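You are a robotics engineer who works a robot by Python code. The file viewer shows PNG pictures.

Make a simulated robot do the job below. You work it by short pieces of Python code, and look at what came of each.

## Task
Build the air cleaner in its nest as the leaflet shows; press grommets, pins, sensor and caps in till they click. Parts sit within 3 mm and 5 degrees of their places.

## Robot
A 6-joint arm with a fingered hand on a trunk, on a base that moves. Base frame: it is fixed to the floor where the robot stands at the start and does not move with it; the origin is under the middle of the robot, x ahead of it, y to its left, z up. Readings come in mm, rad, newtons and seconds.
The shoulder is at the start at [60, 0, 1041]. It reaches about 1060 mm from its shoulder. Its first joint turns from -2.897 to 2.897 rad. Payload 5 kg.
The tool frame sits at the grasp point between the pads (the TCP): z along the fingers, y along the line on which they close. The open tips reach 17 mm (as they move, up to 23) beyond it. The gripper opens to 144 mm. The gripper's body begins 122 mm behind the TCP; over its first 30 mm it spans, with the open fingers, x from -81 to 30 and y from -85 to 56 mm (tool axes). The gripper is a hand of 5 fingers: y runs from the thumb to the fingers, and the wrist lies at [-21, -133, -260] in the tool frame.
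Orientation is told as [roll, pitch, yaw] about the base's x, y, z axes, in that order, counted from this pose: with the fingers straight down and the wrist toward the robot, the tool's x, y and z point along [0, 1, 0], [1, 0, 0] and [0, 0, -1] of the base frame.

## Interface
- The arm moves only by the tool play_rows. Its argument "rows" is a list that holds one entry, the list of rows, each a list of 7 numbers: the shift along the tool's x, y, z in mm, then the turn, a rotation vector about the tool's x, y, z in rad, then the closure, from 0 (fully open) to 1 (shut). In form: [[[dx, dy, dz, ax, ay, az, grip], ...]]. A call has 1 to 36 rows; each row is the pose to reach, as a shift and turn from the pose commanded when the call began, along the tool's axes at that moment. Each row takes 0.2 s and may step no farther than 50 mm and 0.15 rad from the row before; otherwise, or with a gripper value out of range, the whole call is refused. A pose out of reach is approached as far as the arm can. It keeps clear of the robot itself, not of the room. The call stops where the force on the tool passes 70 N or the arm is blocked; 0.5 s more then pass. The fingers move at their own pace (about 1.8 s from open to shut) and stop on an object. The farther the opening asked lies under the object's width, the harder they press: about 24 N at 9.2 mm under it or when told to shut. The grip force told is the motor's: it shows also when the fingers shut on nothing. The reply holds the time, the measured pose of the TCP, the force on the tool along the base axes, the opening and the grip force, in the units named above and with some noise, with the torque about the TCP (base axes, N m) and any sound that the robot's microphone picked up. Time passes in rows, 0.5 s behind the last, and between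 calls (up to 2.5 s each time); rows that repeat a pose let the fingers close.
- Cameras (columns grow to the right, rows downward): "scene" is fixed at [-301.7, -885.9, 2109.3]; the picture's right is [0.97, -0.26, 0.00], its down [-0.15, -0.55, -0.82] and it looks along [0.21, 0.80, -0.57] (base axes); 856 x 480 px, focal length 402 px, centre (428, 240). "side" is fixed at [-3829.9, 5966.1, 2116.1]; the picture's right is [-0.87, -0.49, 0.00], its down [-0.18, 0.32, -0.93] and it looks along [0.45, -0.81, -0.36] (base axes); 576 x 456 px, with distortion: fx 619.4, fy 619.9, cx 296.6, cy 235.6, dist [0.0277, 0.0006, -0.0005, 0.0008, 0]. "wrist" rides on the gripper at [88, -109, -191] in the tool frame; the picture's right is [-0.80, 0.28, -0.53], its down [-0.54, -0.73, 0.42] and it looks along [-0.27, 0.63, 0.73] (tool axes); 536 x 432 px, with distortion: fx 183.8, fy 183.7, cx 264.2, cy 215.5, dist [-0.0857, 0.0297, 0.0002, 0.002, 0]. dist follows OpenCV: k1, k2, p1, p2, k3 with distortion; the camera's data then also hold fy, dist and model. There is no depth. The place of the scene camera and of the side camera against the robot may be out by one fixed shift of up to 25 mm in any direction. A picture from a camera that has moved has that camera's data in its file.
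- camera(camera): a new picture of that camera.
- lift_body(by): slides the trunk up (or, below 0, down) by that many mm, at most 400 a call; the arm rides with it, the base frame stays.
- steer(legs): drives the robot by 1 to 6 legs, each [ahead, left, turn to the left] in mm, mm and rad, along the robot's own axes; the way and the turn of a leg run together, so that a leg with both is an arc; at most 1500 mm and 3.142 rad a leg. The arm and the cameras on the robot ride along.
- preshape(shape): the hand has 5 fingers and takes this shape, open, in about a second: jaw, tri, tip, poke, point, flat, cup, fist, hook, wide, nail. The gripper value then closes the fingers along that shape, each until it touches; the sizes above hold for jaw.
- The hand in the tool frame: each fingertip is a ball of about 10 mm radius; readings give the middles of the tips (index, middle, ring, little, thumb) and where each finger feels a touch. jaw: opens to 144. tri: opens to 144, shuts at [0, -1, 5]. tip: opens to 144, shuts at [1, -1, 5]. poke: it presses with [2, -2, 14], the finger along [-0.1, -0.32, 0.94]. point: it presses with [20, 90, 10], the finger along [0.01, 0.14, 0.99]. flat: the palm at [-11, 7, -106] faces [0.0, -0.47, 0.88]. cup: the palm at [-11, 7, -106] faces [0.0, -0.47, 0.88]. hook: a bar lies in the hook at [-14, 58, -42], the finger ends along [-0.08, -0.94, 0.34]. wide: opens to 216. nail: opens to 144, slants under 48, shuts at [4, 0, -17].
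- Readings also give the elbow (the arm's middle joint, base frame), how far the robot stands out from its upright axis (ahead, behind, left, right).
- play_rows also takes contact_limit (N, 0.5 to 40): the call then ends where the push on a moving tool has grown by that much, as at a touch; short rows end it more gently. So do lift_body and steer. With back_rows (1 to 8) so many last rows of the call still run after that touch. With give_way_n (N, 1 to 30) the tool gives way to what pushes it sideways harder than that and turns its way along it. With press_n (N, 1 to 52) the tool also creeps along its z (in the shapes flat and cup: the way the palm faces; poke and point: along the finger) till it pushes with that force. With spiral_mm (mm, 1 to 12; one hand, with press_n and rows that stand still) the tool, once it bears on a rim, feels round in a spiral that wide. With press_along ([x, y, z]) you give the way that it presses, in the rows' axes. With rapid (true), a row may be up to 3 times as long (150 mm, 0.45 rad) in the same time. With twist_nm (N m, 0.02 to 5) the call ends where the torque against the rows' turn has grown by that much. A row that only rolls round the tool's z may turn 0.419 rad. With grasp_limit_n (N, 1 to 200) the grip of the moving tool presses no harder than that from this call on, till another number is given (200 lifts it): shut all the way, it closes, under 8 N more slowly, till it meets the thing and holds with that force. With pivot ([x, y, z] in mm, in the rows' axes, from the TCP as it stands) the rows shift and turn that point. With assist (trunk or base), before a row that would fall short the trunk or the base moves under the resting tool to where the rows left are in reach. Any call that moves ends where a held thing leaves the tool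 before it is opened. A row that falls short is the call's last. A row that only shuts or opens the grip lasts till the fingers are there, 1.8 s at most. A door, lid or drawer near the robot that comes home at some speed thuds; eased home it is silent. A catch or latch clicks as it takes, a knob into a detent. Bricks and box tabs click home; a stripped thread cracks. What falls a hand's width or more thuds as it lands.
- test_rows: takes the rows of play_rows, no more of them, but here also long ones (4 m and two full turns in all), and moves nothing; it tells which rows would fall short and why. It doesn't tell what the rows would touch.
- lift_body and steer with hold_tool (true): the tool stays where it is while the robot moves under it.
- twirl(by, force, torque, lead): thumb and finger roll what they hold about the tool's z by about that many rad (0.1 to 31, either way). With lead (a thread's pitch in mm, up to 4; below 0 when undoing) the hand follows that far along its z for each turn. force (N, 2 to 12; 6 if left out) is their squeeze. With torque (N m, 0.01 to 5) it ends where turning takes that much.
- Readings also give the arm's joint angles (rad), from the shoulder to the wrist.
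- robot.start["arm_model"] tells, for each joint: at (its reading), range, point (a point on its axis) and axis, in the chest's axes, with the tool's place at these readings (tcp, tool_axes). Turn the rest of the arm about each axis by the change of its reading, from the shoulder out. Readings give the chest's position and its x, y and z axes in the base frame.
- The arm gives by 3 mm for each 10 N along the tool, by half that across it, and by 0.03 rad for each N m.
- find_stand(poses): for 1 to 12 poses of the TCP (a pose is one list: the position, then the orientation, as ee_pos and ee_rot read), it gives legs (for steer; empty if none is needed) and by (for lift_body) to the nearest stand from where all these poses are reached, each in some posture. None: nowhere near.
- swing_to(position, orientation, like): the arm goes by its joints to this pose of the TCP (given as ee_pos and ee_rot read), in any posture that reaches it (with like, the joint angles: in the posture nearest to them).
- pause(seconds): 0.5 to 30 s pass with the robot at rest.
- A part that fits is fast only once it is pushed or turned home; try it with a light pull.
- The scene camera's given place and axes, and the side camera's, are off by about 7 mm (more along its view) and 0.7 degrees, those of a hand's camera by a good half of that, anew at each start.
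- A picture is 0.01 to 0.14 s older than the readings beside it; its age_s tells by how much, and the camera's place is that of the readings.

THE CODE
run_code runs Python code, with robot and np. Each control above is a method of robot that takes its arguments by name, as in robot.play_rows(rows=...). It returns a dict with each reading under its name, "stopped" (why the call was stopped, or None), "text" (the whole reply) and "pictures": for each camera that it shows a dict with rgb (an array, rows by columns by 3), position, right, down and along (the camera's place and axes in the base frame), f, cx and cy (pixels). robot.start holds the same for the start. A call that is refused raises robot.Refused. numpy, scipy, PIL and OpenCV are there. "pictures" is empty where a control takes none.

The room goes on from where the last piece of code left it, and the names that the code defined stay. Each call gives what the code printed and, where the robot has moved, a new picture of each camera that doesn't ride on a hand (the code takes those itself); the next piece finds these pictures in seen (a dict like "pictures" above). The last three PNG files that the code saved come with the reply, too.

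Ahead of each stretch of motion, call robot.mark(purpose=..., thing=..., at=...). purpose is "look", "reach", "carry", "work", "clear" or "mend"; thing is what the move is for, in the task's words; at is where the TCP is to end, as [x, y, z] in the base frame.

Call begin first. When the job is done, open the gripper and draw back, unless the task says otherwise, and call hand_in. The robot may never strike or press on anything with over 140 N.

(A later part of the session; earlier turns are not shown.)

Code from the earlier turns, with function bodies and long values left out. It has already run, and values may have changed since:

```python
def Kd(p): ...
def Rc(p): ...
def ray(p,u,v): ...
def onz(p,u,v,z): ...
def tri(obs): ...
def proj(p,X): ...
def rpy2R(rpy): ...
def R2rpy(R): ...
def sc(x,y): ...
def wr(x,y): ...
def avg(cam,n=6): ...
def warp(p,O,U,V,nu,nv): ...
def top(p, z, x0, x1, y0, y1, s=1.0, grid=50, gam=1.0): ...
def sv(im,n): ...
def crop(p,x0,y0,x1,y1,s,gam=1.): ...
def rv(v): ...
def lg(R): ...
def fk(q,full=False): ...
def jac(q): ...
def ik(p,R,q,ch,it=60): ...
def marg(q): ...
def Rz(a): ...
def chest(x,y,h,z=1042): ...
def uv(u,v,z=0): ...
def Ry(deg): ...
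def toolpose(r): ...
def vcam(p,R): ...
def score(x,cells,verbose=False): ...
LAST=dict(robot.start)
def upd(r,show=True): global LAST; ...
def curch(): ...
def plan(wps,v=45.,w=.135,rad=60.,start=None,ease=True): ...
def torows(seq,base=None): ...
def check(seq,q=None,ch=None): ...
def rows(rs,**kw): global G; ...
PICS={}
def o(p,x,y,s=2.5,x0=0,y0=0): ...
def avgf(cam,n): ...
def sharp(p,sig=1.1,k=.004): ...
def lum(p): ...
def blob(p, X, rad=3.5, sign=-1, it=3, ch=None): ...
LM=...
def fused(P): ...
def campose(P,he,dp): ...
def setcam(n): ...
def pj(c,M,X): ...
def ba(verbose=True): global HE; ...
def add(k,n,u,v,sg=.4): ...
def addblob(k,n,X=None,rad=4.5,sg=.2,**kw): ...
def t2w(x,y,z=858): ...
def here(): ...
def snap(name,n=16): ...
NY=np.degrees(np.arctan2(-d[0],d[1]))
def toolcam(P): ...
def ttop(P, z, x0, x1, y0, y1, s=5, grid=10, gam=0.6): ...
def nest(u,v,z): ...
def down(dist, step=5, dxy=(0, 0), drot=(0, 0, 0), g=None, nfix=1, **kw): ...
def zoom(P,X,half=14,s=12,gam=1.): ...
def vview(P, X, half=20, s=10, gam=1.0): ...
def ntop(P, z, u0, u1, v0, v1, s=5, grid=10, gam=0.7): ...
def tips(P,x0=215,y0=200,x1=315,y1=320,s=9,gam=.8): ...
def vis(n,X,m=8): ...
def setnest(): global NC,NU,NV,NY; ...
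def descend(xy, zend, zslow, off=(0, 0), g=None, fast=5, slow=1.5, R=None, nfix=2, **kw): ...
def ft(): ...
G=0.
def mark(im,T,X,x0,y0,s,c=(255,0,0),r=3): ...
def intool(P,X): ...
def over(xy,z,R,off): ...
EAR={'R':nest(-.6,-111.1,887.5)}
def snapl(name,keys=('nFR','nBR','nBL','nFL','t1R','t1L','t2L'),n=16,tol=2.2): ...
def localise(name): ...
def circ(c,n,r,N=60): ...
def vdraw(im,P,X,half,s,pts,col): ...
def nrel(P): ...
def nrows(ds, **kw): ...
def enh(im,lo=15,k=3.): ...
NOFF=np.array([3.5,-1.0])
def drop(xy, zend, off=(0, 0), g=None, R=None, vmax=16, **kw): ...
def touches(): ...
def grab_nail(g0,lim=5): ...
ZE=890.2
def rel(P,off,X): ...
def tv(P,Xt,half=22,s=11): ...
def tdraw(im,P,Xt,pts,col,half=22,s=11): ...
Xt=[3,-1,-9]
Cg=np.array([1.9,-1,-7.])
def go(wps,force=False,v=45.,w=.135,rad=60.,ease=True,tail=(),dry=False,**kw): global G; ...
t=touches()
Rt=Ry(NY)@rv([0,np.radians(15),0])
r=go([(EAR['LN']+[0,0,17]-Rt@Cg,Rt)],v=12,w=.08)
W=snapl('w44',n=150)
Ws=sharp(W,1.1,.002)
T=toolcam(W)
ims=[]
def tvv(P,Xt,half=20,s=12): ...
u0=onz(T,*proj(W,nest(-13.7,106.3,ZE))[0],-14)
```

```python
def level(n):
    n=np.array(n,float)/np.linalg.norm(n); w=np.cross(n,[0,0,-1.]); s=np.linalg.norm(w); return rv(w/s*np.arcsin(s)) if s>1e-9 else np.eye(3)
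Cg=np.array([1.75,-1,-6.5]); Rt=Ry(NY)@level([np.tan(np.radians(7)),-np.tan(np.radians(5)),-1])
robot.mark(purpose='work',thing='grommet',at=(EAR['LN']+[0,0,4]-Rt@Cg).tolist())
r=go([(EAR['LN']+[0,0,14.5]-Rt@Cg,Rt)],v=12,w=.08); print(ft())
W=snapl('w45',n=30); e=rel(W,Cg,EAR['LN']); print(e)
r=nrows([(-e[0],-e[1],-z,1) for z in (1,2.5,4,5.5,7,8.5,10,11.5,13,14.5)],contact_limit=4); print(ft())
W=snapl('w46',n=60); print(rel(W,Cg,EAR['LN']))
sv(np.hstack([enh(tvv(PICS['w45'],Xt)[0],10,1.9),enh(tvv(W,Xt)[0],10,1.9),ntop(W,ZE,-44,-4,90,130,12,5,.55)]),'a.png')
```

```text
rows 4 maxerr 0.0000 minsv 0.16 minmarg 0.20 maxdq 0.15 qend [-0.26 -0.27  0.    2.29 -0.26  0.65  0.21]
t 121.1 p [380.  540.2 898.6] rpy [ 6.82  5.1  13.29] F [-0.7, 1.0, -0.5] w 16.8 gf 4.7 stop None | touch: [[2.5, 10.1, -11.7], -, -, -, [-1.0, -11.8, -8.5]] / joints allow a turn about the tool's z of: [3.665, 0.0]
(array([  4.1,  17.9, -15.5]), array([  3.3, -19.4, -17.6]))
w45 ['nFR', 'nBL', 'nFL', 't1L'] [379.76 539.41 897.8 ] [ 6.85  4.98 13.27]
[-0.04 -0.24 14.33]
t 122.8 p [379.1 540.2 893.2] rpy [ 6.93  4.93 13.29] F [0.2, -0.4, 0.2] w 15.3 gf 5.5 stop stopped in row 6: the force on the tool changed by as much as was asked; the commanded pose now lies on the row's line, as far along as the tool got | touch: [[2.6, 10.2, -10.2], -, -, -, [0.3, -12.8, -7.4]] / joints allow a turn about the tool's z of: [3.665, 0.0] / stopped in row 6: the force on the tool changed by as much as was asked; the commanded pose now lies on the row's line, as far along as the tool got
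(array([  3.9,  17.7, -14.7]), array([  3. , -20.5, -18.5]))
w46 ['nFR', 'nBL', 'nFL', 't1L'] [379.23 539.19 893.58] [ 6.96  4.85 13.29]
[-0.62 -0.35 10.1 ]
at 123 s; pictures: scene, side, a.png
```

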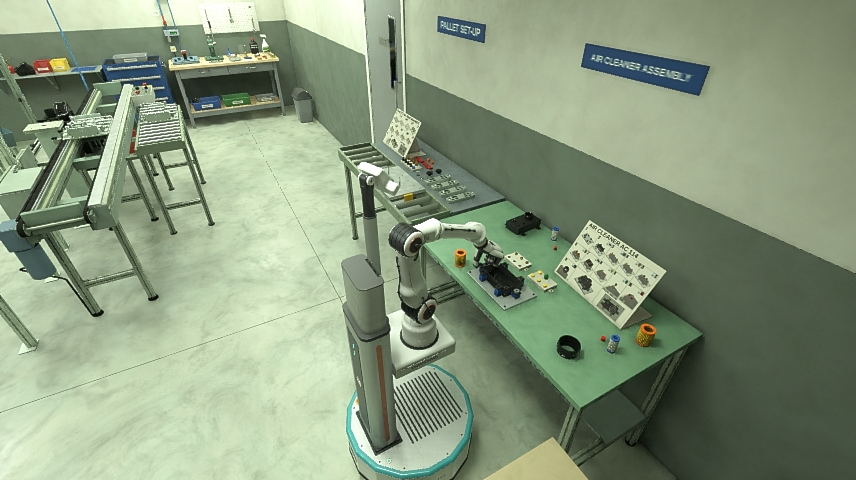

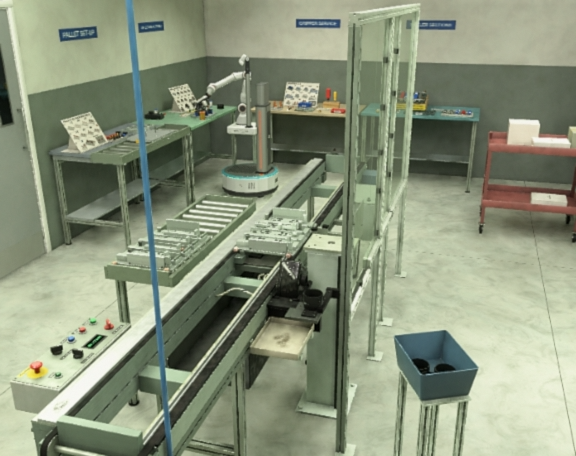

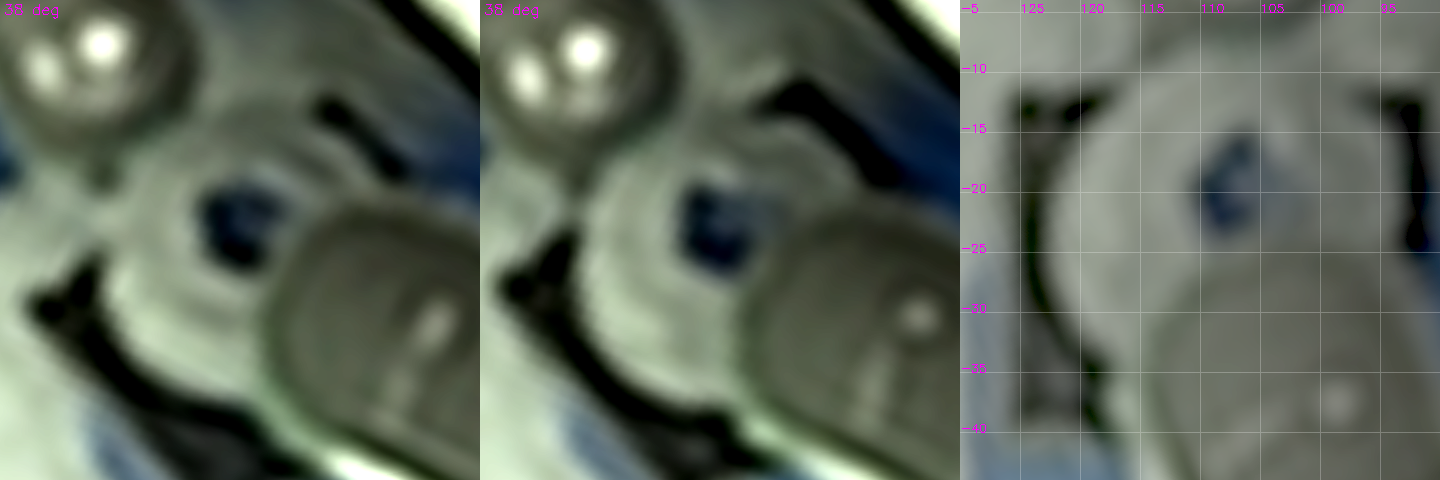

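```python
R=here()[1]
r=rows([[0,0,0,0,0,0,1]]*6,press_n=7,press_along=list(map(float,R.T@[0,0,-1.]))); print(ft())
W=snapl('w47',n=60); print(rel(W,Cg,EAR['LN']))
sv(np.hstack([enh(tvv(W,Xt)[0],10,1.9),ntop(W,ZE,-44,-4,90,130,12,5,.55)]),'a.png')
```

```text
t 124.1 p [377.8 540.2 892.9] rpy [ 6.93  4.35 13.29] F [-0.5, 0.1, 6.6] w 15.4 gf 4.5 stop None | mean force: [0.17, -0.96, 5.07] / touch: [[1.1, 42.0, -12.8], -, -, -, [0.0, -12.8, -7.0]] / joints allow a turn about the tool's z of: [3.665, 0.0]
(array([  3.8,  17. , -15.8]), array([  3. , -20.5, -18.5]))
w47 ['nFR', 'nBL', 'nFL', 't1L'] [379.19 540.07 892.26] [ 6.98  4.27 13.3 ]
[-0.53  0.51  8.78]
at 124 s; pictures: scene, side, a.png
```

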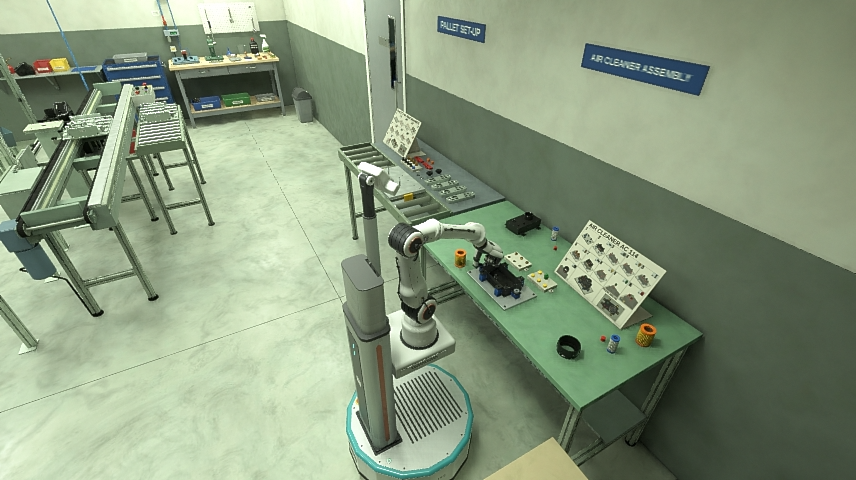

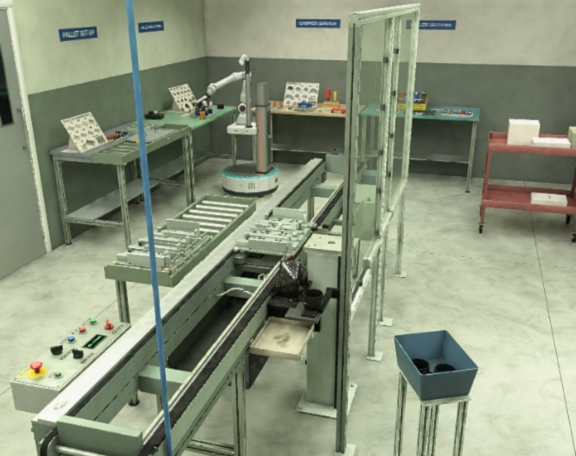

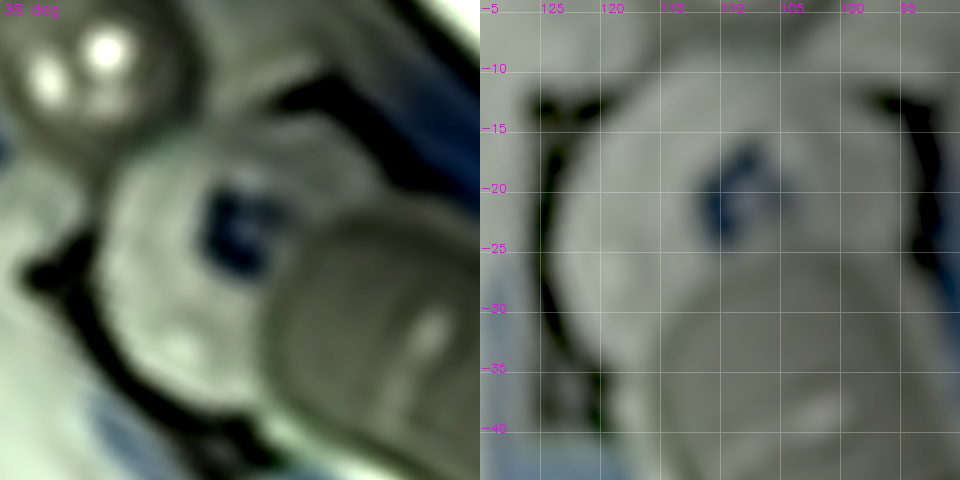

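```python
r=nrows([(0,0,2.8,1),(0,0,2.8,.8)])
W=snapl('w48',n=40); print(ft())
a=ntop(W,ZE,-44,-4,90,130,12,5,.55)
Rt=Ry(NY); p,R=here(); POFF=np.array([4.3,-1.5])
r=go([(p+[0,0,14],R,.8),(over(EAR['LN'],908,Rt,POFF),Rt,1.)],v=12,w=.08,rad=5,tail=(1.,),grasp_limit_n=10); print(ft())
W=snapl('w49',n=40)
sv(np.hstack([a,ntop(W,ZE,-44,-4,90,130,12,5,.55)]),'a.png')
```

```text
t 125.8 p [378.7 540.  891.7] rpy [ 6.88  4.87 13.29] F [-1.2, -1.1, 2.1] w 31.4 gf 0.0 stop None | touch: [[1.0, 43.3, -12.2], -, -, -, -] / joints allow a turn about the tool's z of: [3.665, 0.0]
w48 ['nFR', 'nBL', 'nFL', 't1L'] [378.57 539.57 892.39] [ 6.93  4.78 13.31]
(array([  2.5,  26.5, -15.8]), array([  2.7, -26.1, -18.3]))
rows 5 maxerr 0.0000 minsv 0.21 minmarg 0.26 maxdq 0.15 qend [-0.36 -0.31  0.    2.31 -0.6   0.67  0.5 ]
t 127.5 p [380.9 536.5 907.5] rpy [ 0.34  0.17 12.95] F [-0.6, 0.1, -0.6] w 0.0 gf 1.4 stop None | joints allow a turn about the tool's z of: [3.491, 0.0]
(array([  6.2,   9.4, -15.6]), array([  3.1, -12.5, -17.2]))
w49 ['nFR', 'nBL', 'nFL'] [381.   536.74 907.59] [ 0.36  0.1  12.9 ]
at 127 s; pictures: scene, side, a.png
```

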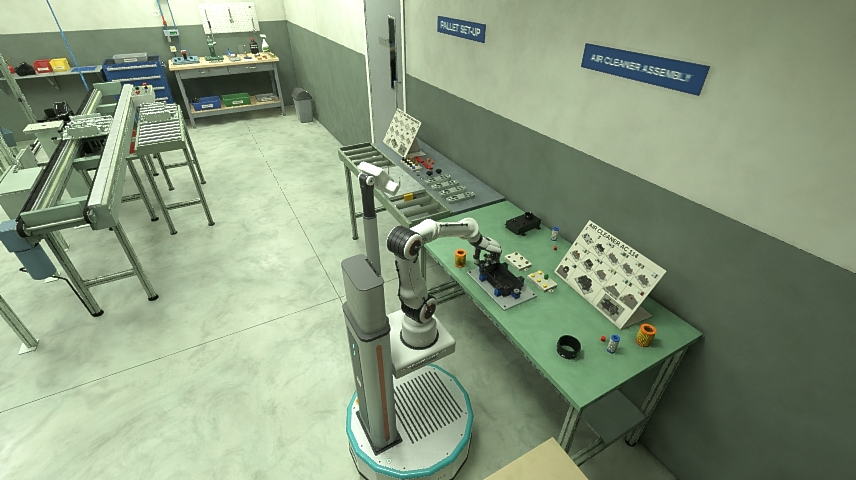

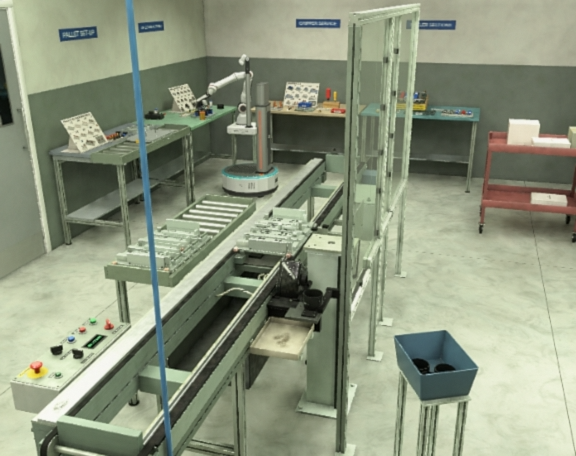

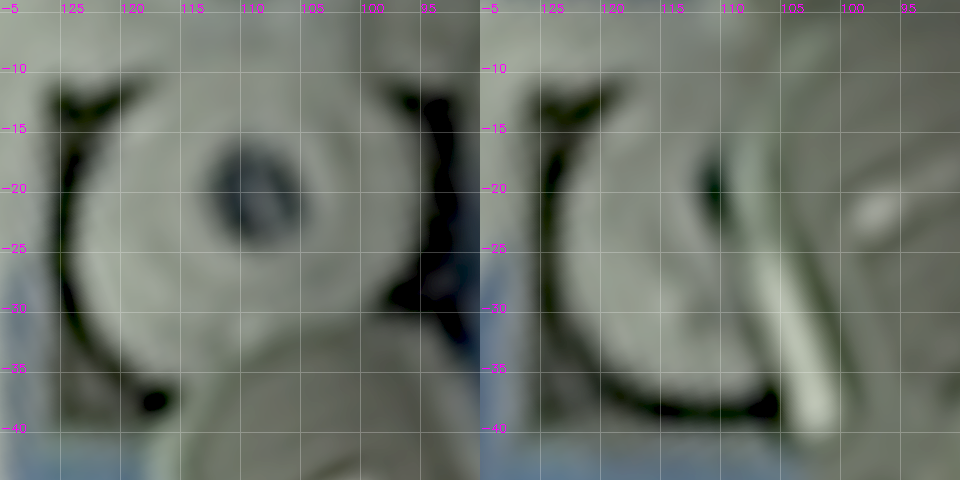

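```python
e=rel(W,np.r_[POFF,0],nest(-26,111.3,ZE)); print(e)
r=nrows([(-e[0],-e[1],-z,1) for z in (4,7.5,10,11.5,13,14.5,16,17.5,19)],contact_limit=11); print(ft())
W=snapl('w50',n=20); print(nrel(W))
```

```text
[-0.81 -0.18 17.42]
t 130.1 p [382.9 538.4 894.9] rpy [ 0.29 -0.11 12.95] F [0.3, 0.7, 2.8] w 0.0 gf 10.7 stop stopped in row 9: the force on the tool changed by as much as was asked; the commanded pose now lies on the row's line, as far along as the tool got | joints allow a turn about the tool's z of: [3.491, 0.0] / heard: snap / stopped in row 9: the force on the tool changed by as much as was asked; the commanded pose now lies on the row's line, as far along as the tool got
(array([  6. ,   5.7, -17.6]), array([  3.2,  -9.6, -18.2]))
w50 ['nFR', 'nBL', 'nFL', 't1L'] [382.8  538.11 894.74] [ 0.26 -0.15 12.85]
[-23.25 107.75 894.74]
at 130 s; pictures: scene, side
```

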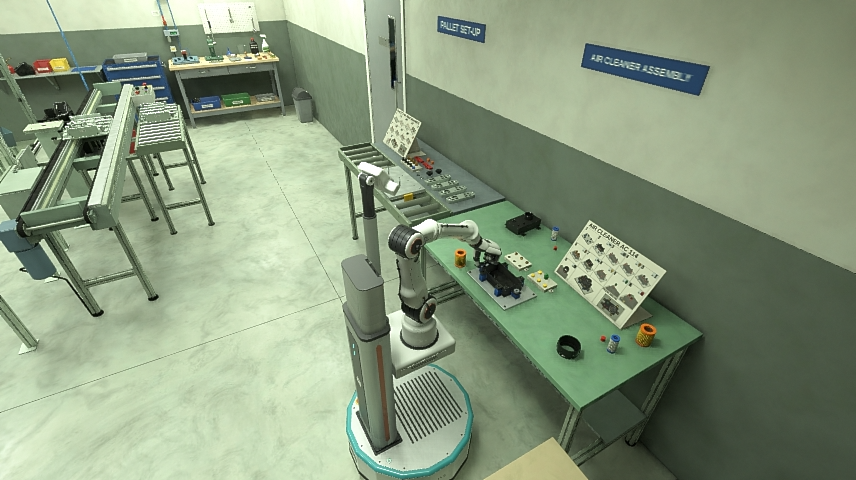

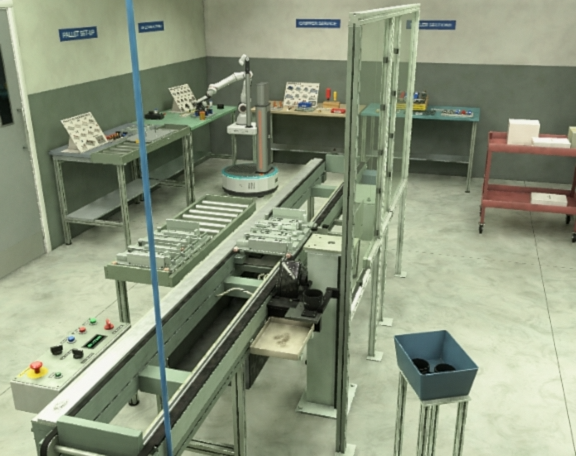

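```python
Rt=Ry(NY); p,R=here()
robot.mark(purpose='reach',thing='sleeve',at=over(LM['s1'],861,Rt,NOFF).tolist())
r=go([(p+[0,0,28],Rt,.9),(nest(45,100,935),Rt,.835)],v=32,rad=20)
W=snapl('w51',n=30)
a=ntop(W,900,-50,50,85,135,9,5,.7)
r=go([(over(LM['s1'],920,Rt,NOFF),Rt),(over(LM['s1'],895,Rt,NOFF),Rt)],v=36,rad=25); print(ft())
W=snapl('w52',n=30)
sv(np.hstack([a,ntop(W,900,-50,50,85,135,9,5,.7)]),'a.png'); sv(crop(W,140,180,360,432,4,.8),'b.png')
```

```text
rows 5 maxerr 0.0000 minsv 0.22 minmarg 0.26 maxdq 0.08 qend [-0.28 -0.15  0.    2.09 -0.5   0.69  0.33]
t 131.4 p [451.6 545.8 932.9] rpy [-0.4   0.69 12.89] F [-0.3, -0.7, -1.0] w 20.5 gf 0.0 stop None | joints allow a turn about the tool's z of: [3.665, -0.175]
w51 ['nFR', 'nBL', 'nFL', 't1L'] [451.3  545.43 933.33] [-0.32  0.66 12.86]
rows 7 maxerr 0.0000 minsv 0.25 minmarg 0.52 maxdq 0.11 qend [-0.26  0.33  0.    1.63 -0.48  0.67  0.31]
t 134.0 p [599.2 617.8 895.2] rpy [-0.06 -0.46 13.01] F [-0.9, 0.0, 0.0] w 20.6 gf 0.1 stop None | joints allow a turn about the tool's z of: [1.745, -1.92]
(array([  1.9,  21.8, -15.9]), array([  3.4, -23.1, -18.6]))
w52 ['nBR', 'nBL', 't1L', 't2L'] [597.99 617.3  894.92] [ 0.07 -0.44 13.01]
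at 134 s; pictures: scene, side, a.png, b.png
```

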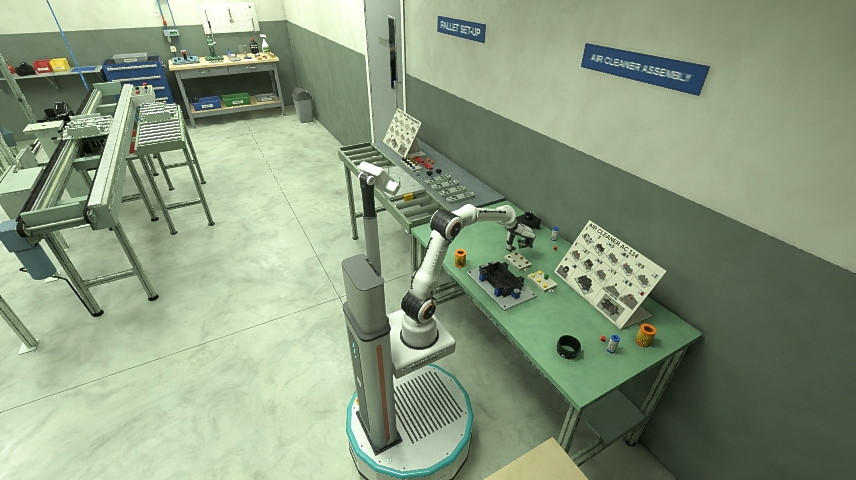

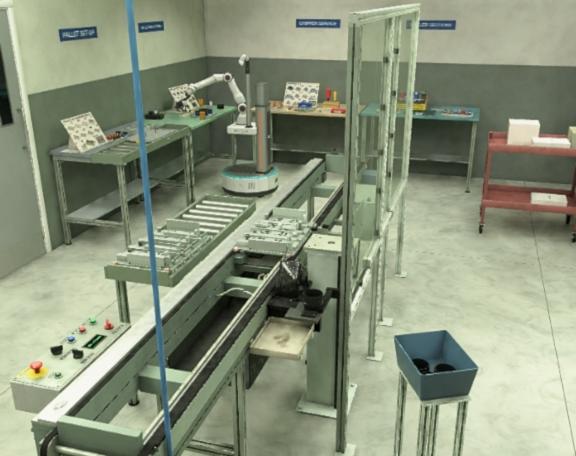

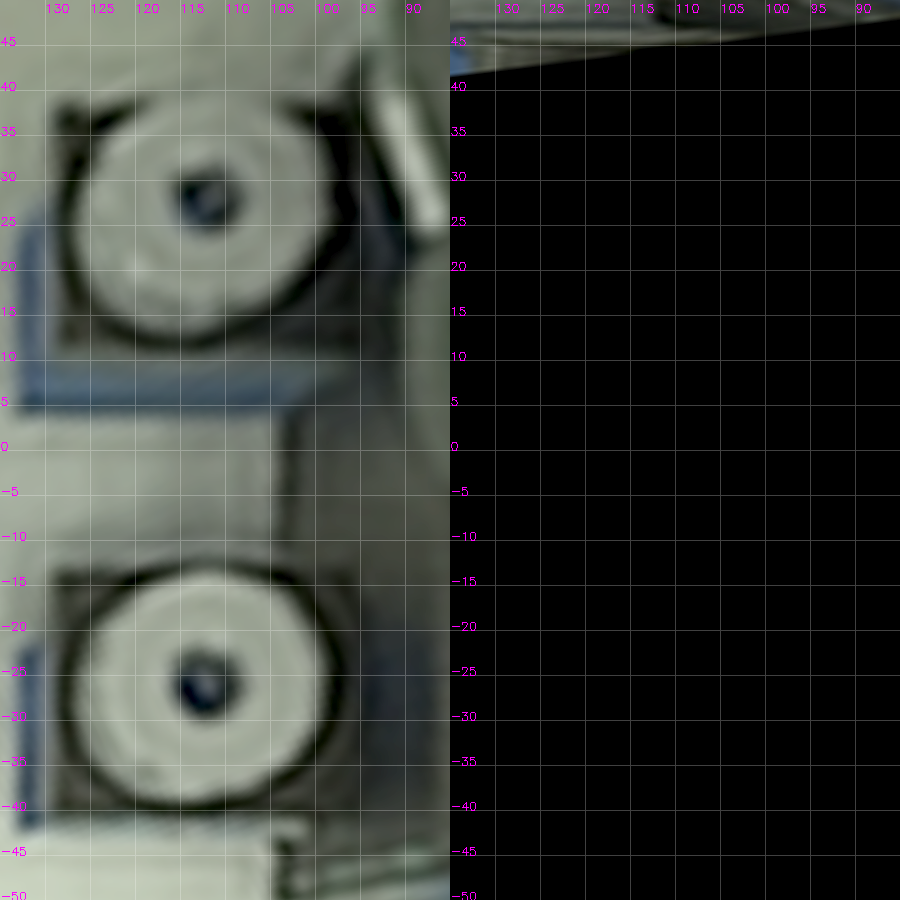

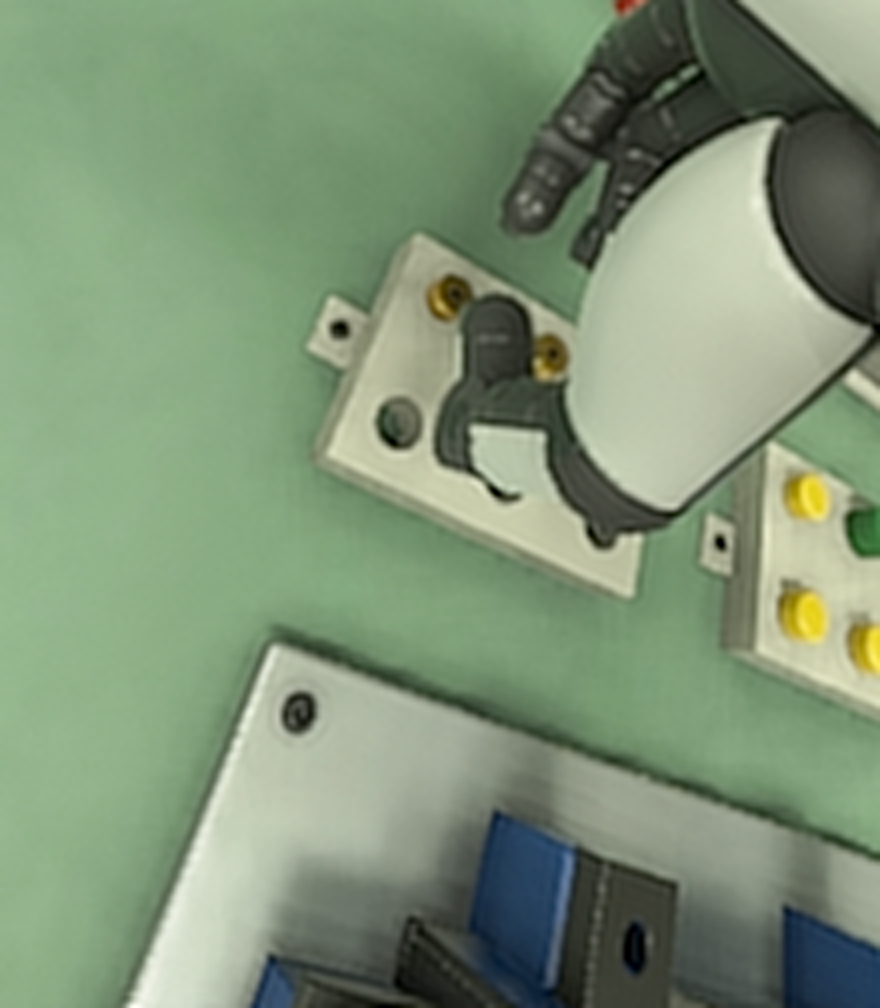

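```python
for k in ('s1','s2'): print(addblob(k,'w52',rad=2.8,sg=.3),LM[k])
ba(False); setnest(); LM['s3']=2*LM['s2']-LM['s1']; print(LM['s1'],LM['s2'])
NOFF=np.array([3.7,-.6])
r=drop(LM['s1'],862.5,NOFF,g=.82,R=Ry(NY)); print(ft())
W=snapl('w53',n=30); e=intool(W,LM['s1']); print(e)
sv(ttop(W,e[2],-20,25,-25,25,14,5,.7),'a.png')
```

```text
(array([597.31, 620.75, 875.01]), np.float32(24.0)) [597.74 620.63 875.01]
(array([606.28, 579.14, 874.76]), np.float32(38.666668)) [606.94 579.34 874.76]
HE [-0.05 -4.13 -0.83  0.46 -1.53 10.07] sd [0.29 0.32 1.17 0.82 0.68 0.91] cost 72.0 nobs 233
  out t1R w14 [-0.71 -0.07]
  out t1R w17 [-0.4  -0.55]
  out t1L w43 [ 0.95 -0.27]
[597.69 620.86 875.47] [606.83 579.43 875.21]
corr [ 1.2  -0.38] rows 4
t 135.2 p [599.3 615.7 862.5] rpy [ 0.17  0.11 12.95] F [0.0, -0.2, 1.2] w 24.9 gf 0.0 stop None | touch: [[8.7, 17.1, -4.9], -, -, -, -] / joints allow a turn about the tool's z of: [1.745, -0.175]
(array([  3.4,  23. , -16.1]), array([  2.3, -24.7, -18. ]))
w53 ['nBL', 't1L', 't2L'] [599.72 616.79 862.31] [ 0.21  0.11 12.98]
[  4.47  -1.09 -13.15]
at 135 s; pictures: scene, side, a.png
```

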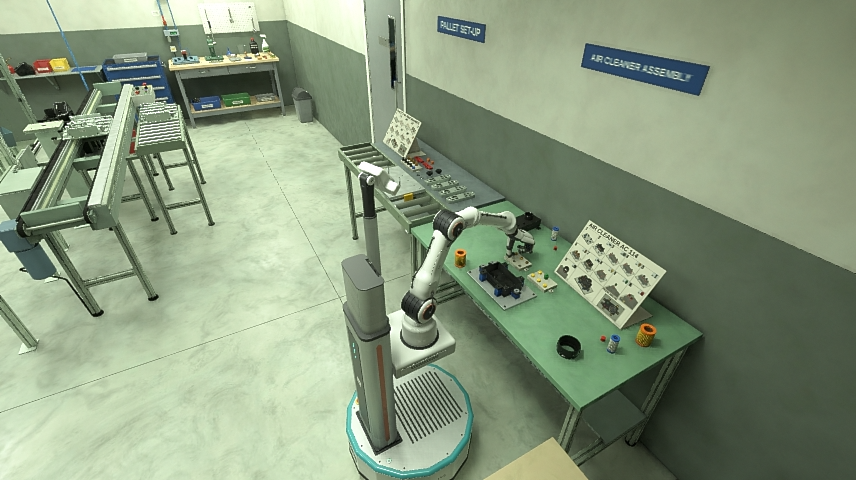

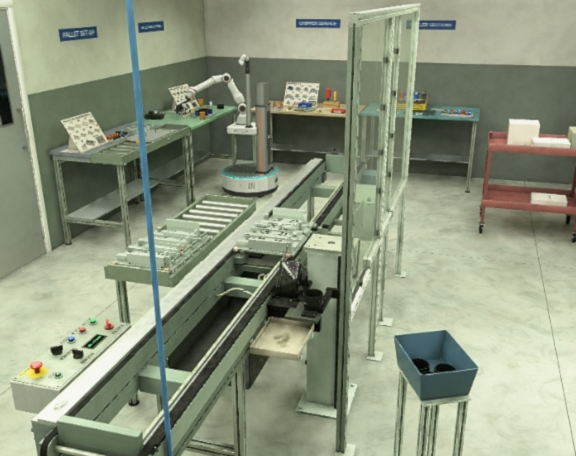

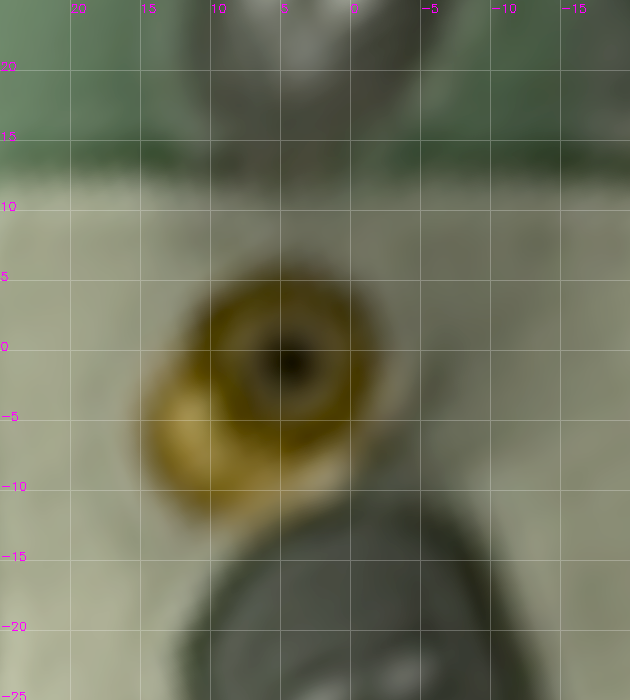

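```python
def grab_nail(g0,lim=5,d=(0,0)):
    r=rows([[d[0],d[1],0,0,0,0,g0]]*3+[[d[0],d[1],0,0,0,0,1.]],press_n=3,grasp_limit_n=lim); t=touches(); print(ft())
    return t[0] is not None and t[4] is not None
GR={'LF':nest(28,111.8,900.3),'LN':nest(-26,112,900.3)}
if grab_nail(.83,5,(.8,-.3)):
    W=snapl('w54',n=30); print(intool(W,LM['s1']))
    robot.mark(purpose='carry',thing='sleeve',at=over(GR['LN'],895,Rt,NOFF).tolist())
    r=nrows([(0,0,z,1) for z in (3,9,16,24,32)]); print(ft())
    W=snapl('w55',n=60)
    sv(np.hstack([ttop(PICS['w54'],-14,-20,25,-25,25,14,5,.7),ttop(W,-14,-20,25,-25,25,14,5,.7)]),'a.png')
```

```text
t 137.5 p [599.5 619.7 860. ] rpy [ 0.17  0.11 12.95] F [2.9, 0.1, 1.0] w 21.5 gf 5.0 stop stopped in row 4: the held thing left the tool; the commanded pose is now the measured one | mean force: [1.69, 0.0, 2.39] / touch: [[8.2, 16.2, -5.9], -, -, -, [2.8, -7.6, -16.2]] / joints allow a turn about the tool's z of: [1.745, 0.0] / stopped in row 4: the held thing left the tool; the commanded pose is now the measured one
(array([  2.9,  21.9, -17.3]), array([  3.1, -17.8, -18.7]))
w54 ['nBL', 't1L', 't2L'] [600.31 618.46 860.66] [ 0.22  0.08 12.94]
[  2.98  -2.04 -14.8 ]
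t 144.2 p [600.4 619.2 893.4] rpy [ 0.17  0.11 12.95] F [0.0, 0.3, -0.1] w 0.9 gf 1.0 stop None | joints allow a turn about the tool's z of: [1.745, -1.92]
(array([  4.7,  10.7, -16. ]), array([  2.4, -10.3, -17.6]))
w55 ['nBR', 'nBL', 't1L', 't2L'] [600.25 618.56 892.67] [ 0.23  0.1  13.  ]
at 144 s; pictures: scene, side, a.png
```

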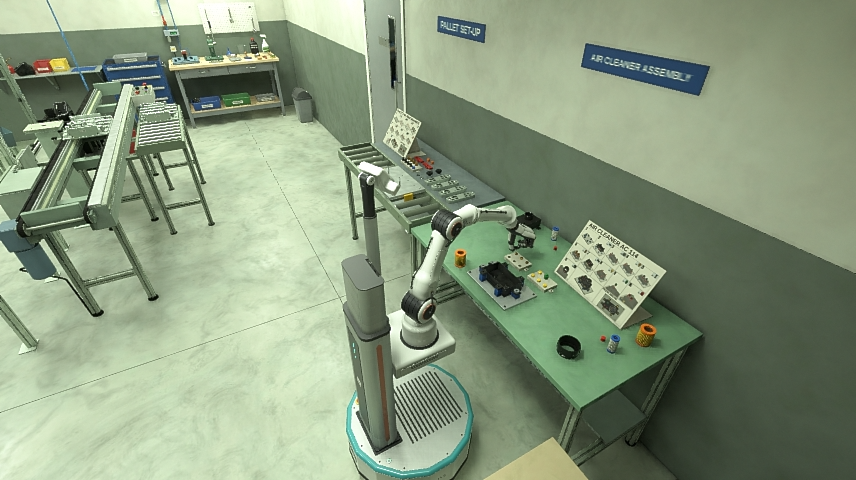

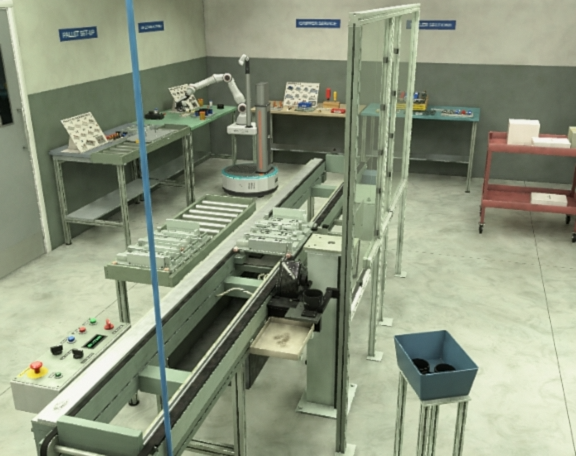

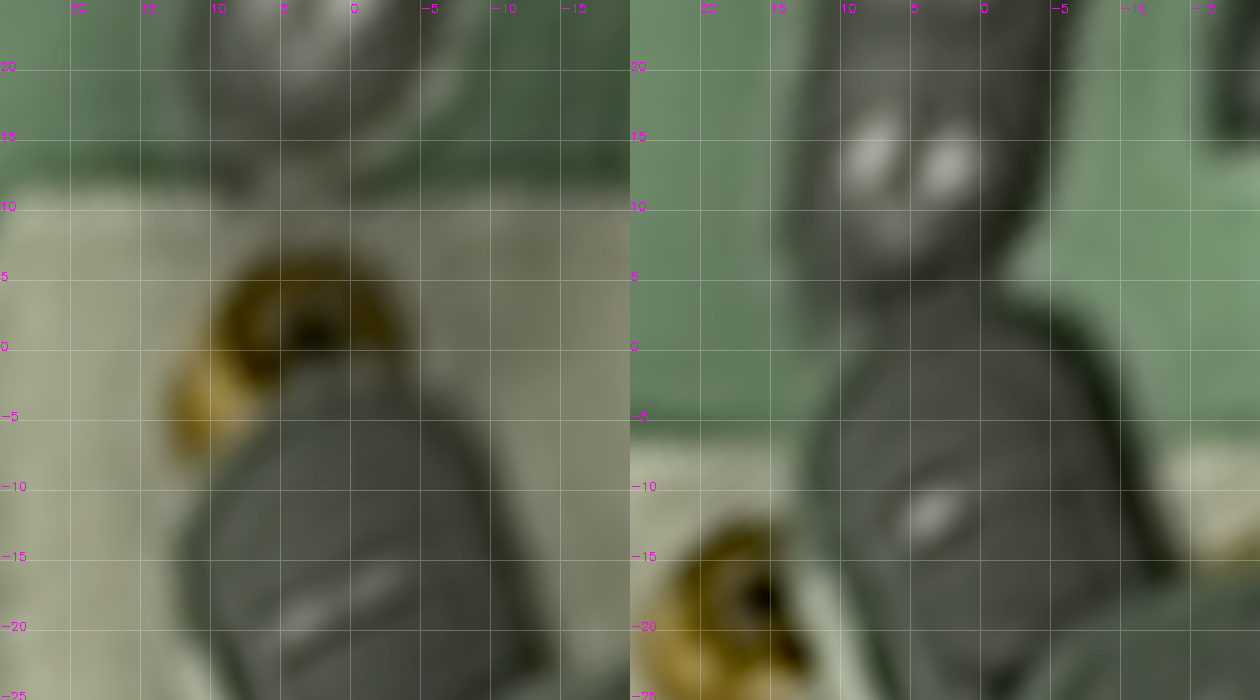

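```python
print(blob(W,LM['s1'],2.8))
robot.mark(purpose='mend',thing='sleeve',at=over(LM['s1'],861,Rt,NOFF).tolist())
r=drop(LM['s1'],861.8,NOFF,g=.855,R=Ry(NY),vmax=12); print(ft())
W=snapl('w56',n=30); e=intool(W,LM['s1']); print(e)
sv(ttop(W,e[2],-20,25,-25,25,14,5,.7),'a.png')
```

```text
(array([254.43, 254.89]), array([597.39, 620.2 , 875.47]), np.float32(37.666664))
corr [-1.14 -1.18] rows 4
t 145.3 p [599.6 617.8 861.2] rpy [ 0.06 -0.17 13.01] F [1.3, -0.4, 1.7] w 18.2 gf 0.0 stop None | touch: [[9.1, 14.6, -5.9], -, -, -, -] / joints allow a turn about the tool's z of: [1.745, 0.0]
(array([  4.2,  20. , -16.9]), array([  2.5, -22.8, -18.8]))
w56 ['nBL', 't1L', 't2L'] [599.66 617.18 861.54] [ 0.04 -0.23 12.93]
[  4.04  -1.05 -13.93]
at 145 s; pictures: scene, side, a.png
```

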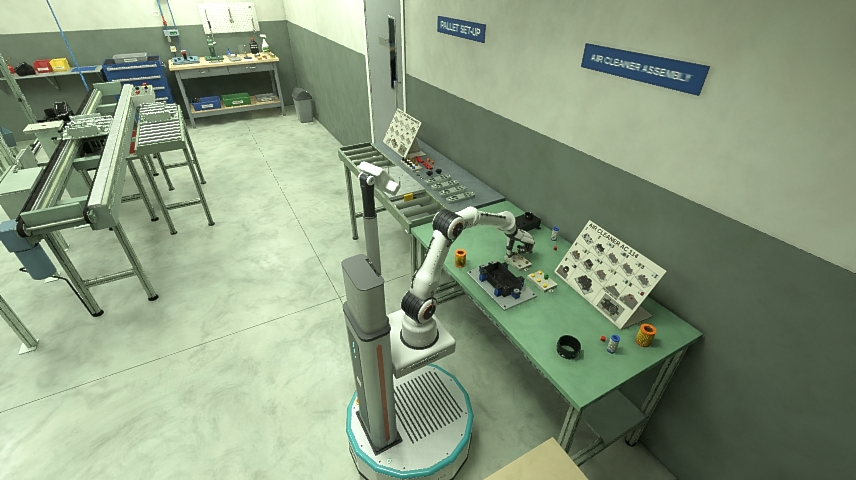

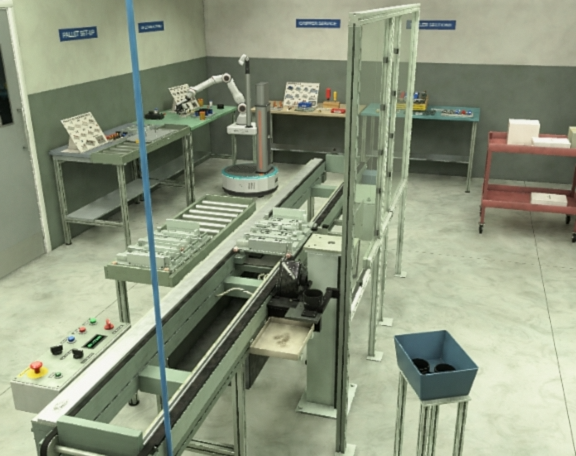

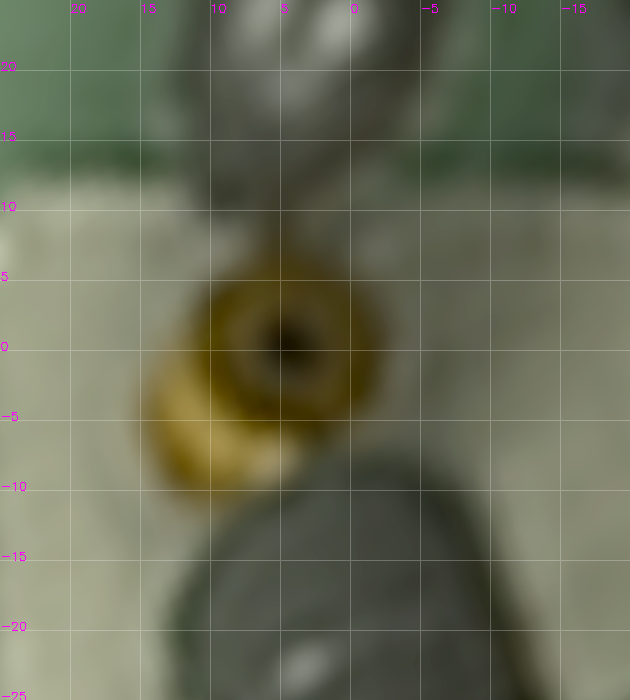

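```python
r=rows([[.4,.4,-.7,0,0,0,.87],[.4,.4,-.7,0,0,0,1]],grasp_limit_n=6); print(ft())
W=snapl('w57',n=30); e=intool(W,LM['s1']); print(e)
sv(ttop(W,e[2],-20,25,-25,25,14,5,.7),'a.png')
```

```text
t 146.6 p [600.2 618.  863.5] rpy [ 0.06 -0.29 13.01] F [-1.6, -0.3, 3.2] w 10.8 gf 5.4 stop None | touch: [[3.8, 7.1, -10.0], -, -, -, [3.3, -8.4, -9.9]] / joints allow a turn about the tool's z of: [1.745, 0.0]
(array([  5.2,  13. , -16. ]), array([  3. , -16. , -17.7]))
w57 ['nBL', 't1L', 't2L'] [600.27 618.03 863.55] [-0.05 -0.29 12.94]
[  3.32  -1.82 -11.94]
at 147 s; pictures: scene, side, a.png
```

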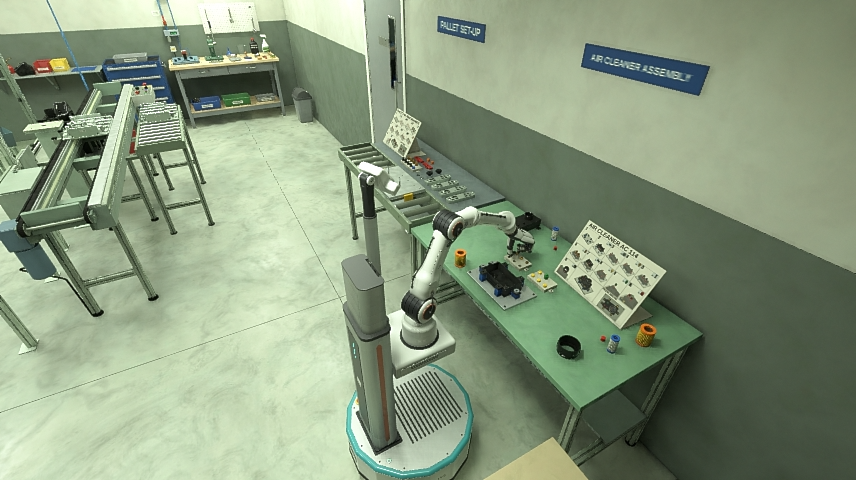

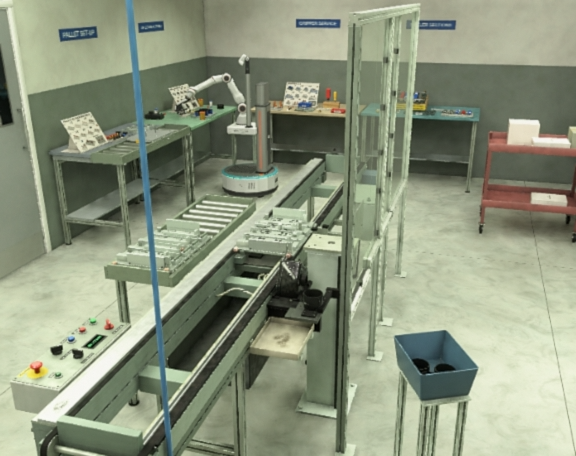

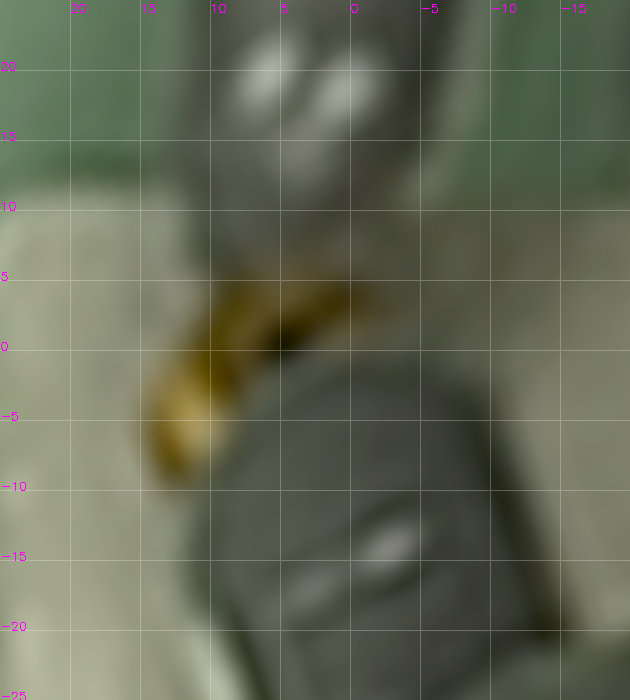

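```python
r=rows([[0,0,0,0,0,0,.88]]+[[0,0,1.5,0,0,0,.88]]*2+[[0,0,1.5,0,0,0,1.]],press_n=3,grasp_limit_n=6); print(ft())
W=snapl('w58',n=30); e=intool(W,LM['s1']); print(e)
sv(ttop(W,e[2],-20,25,-25,25,14,5,.7),'a.png')
```

```text
t 148.5 p [600.7 618.5 860.9] rpy [ 0.06 -0.4  13.01] F [0.8, -1.3, 3.7] w 11.8 gf 6.0 stop None | mean force: [0.15, -0.54, 3.85] / touch: [[7.7, 8.8, -8.3], -, -, -, [3.5, -9.1, -14.3]] / joints allow a turn about the tool's z of: [1.745, 0.0]
(array([  4.7,  14.9, -15.8]), array([  2.7, -17.5, -18.4]))
w58 ['nBL', 't1L', 't2L'] [600.56 618.26 861.32] [ 0.12 -0.39 12.96]
[  3.2   -2.12 -14.16]
at 149 s; pictures: scene, side, a.png
```

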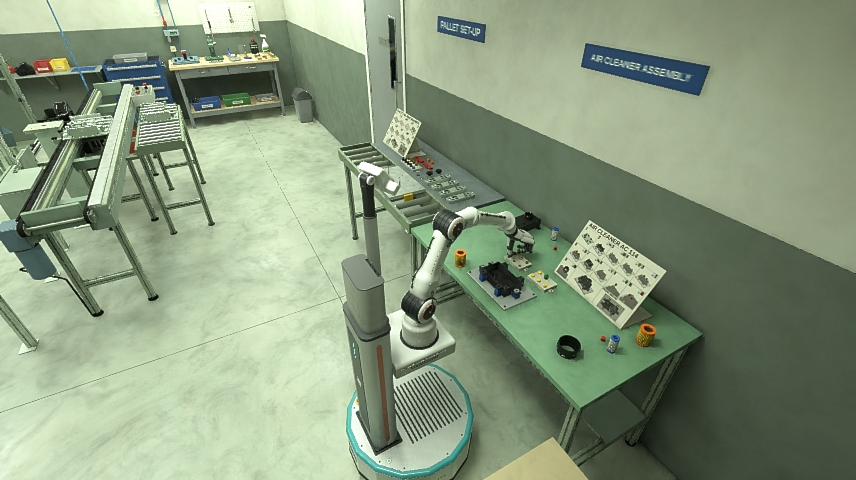

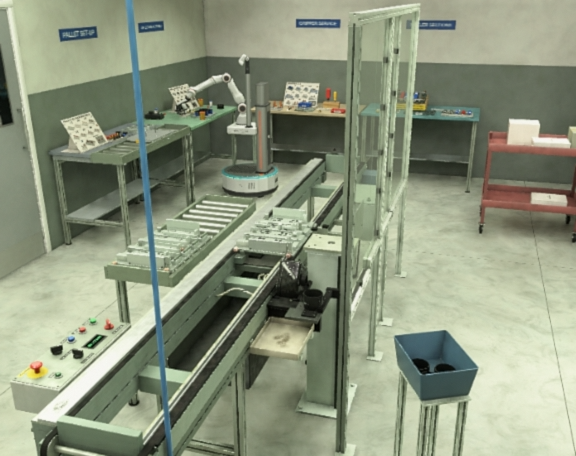

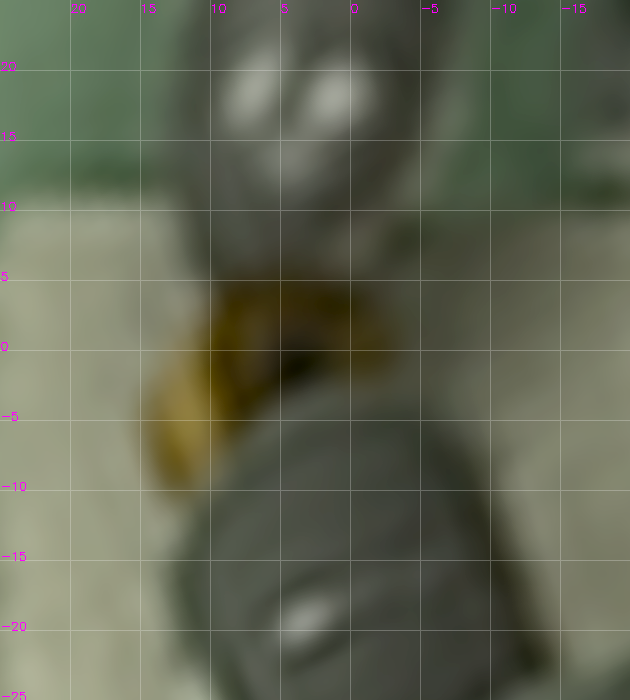

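```python
robot.mark(purpose='carry',thing='sleeve',at=over(GR['LN'],895,Rt,NOFF).tolist())
r=nrows([(0,0,z,1) for z in (3,9,16,24,32)]); print(ft())
W=snapl('w59',n=80)
sv(np.hstack([ttop(W,-14,-15,30,-30,20,14,5,.7),enh(tvv(sharp(W,1.1,.002),[3.5,-1,-6],25,14)[0],0,1.4)]),'a.png')
```

```text
t 150.0 p [600.  618.9 890.1] rpy [-0.11 -0.11 13.06] F [-0.1, 0.6, -0.5] w 8.6 gf 6.3 stop None | touch: [[3.1, 6.9, -7.9], -, -, -, [2.3, -8.0, -7.5]] / joints allow a turn about the tool's z of: [1.745, -1.92]
(array([  5.6,  14.2, -16.5]), array([  3.2, -15.9, -17.5]))
w59 ['nBR', 'nBL', 't1L', 't2L'] [599.86 619.14 890.16] [-0.04 -0.18 12.98]
at 150 s; pictures: scene, side, a.png
```

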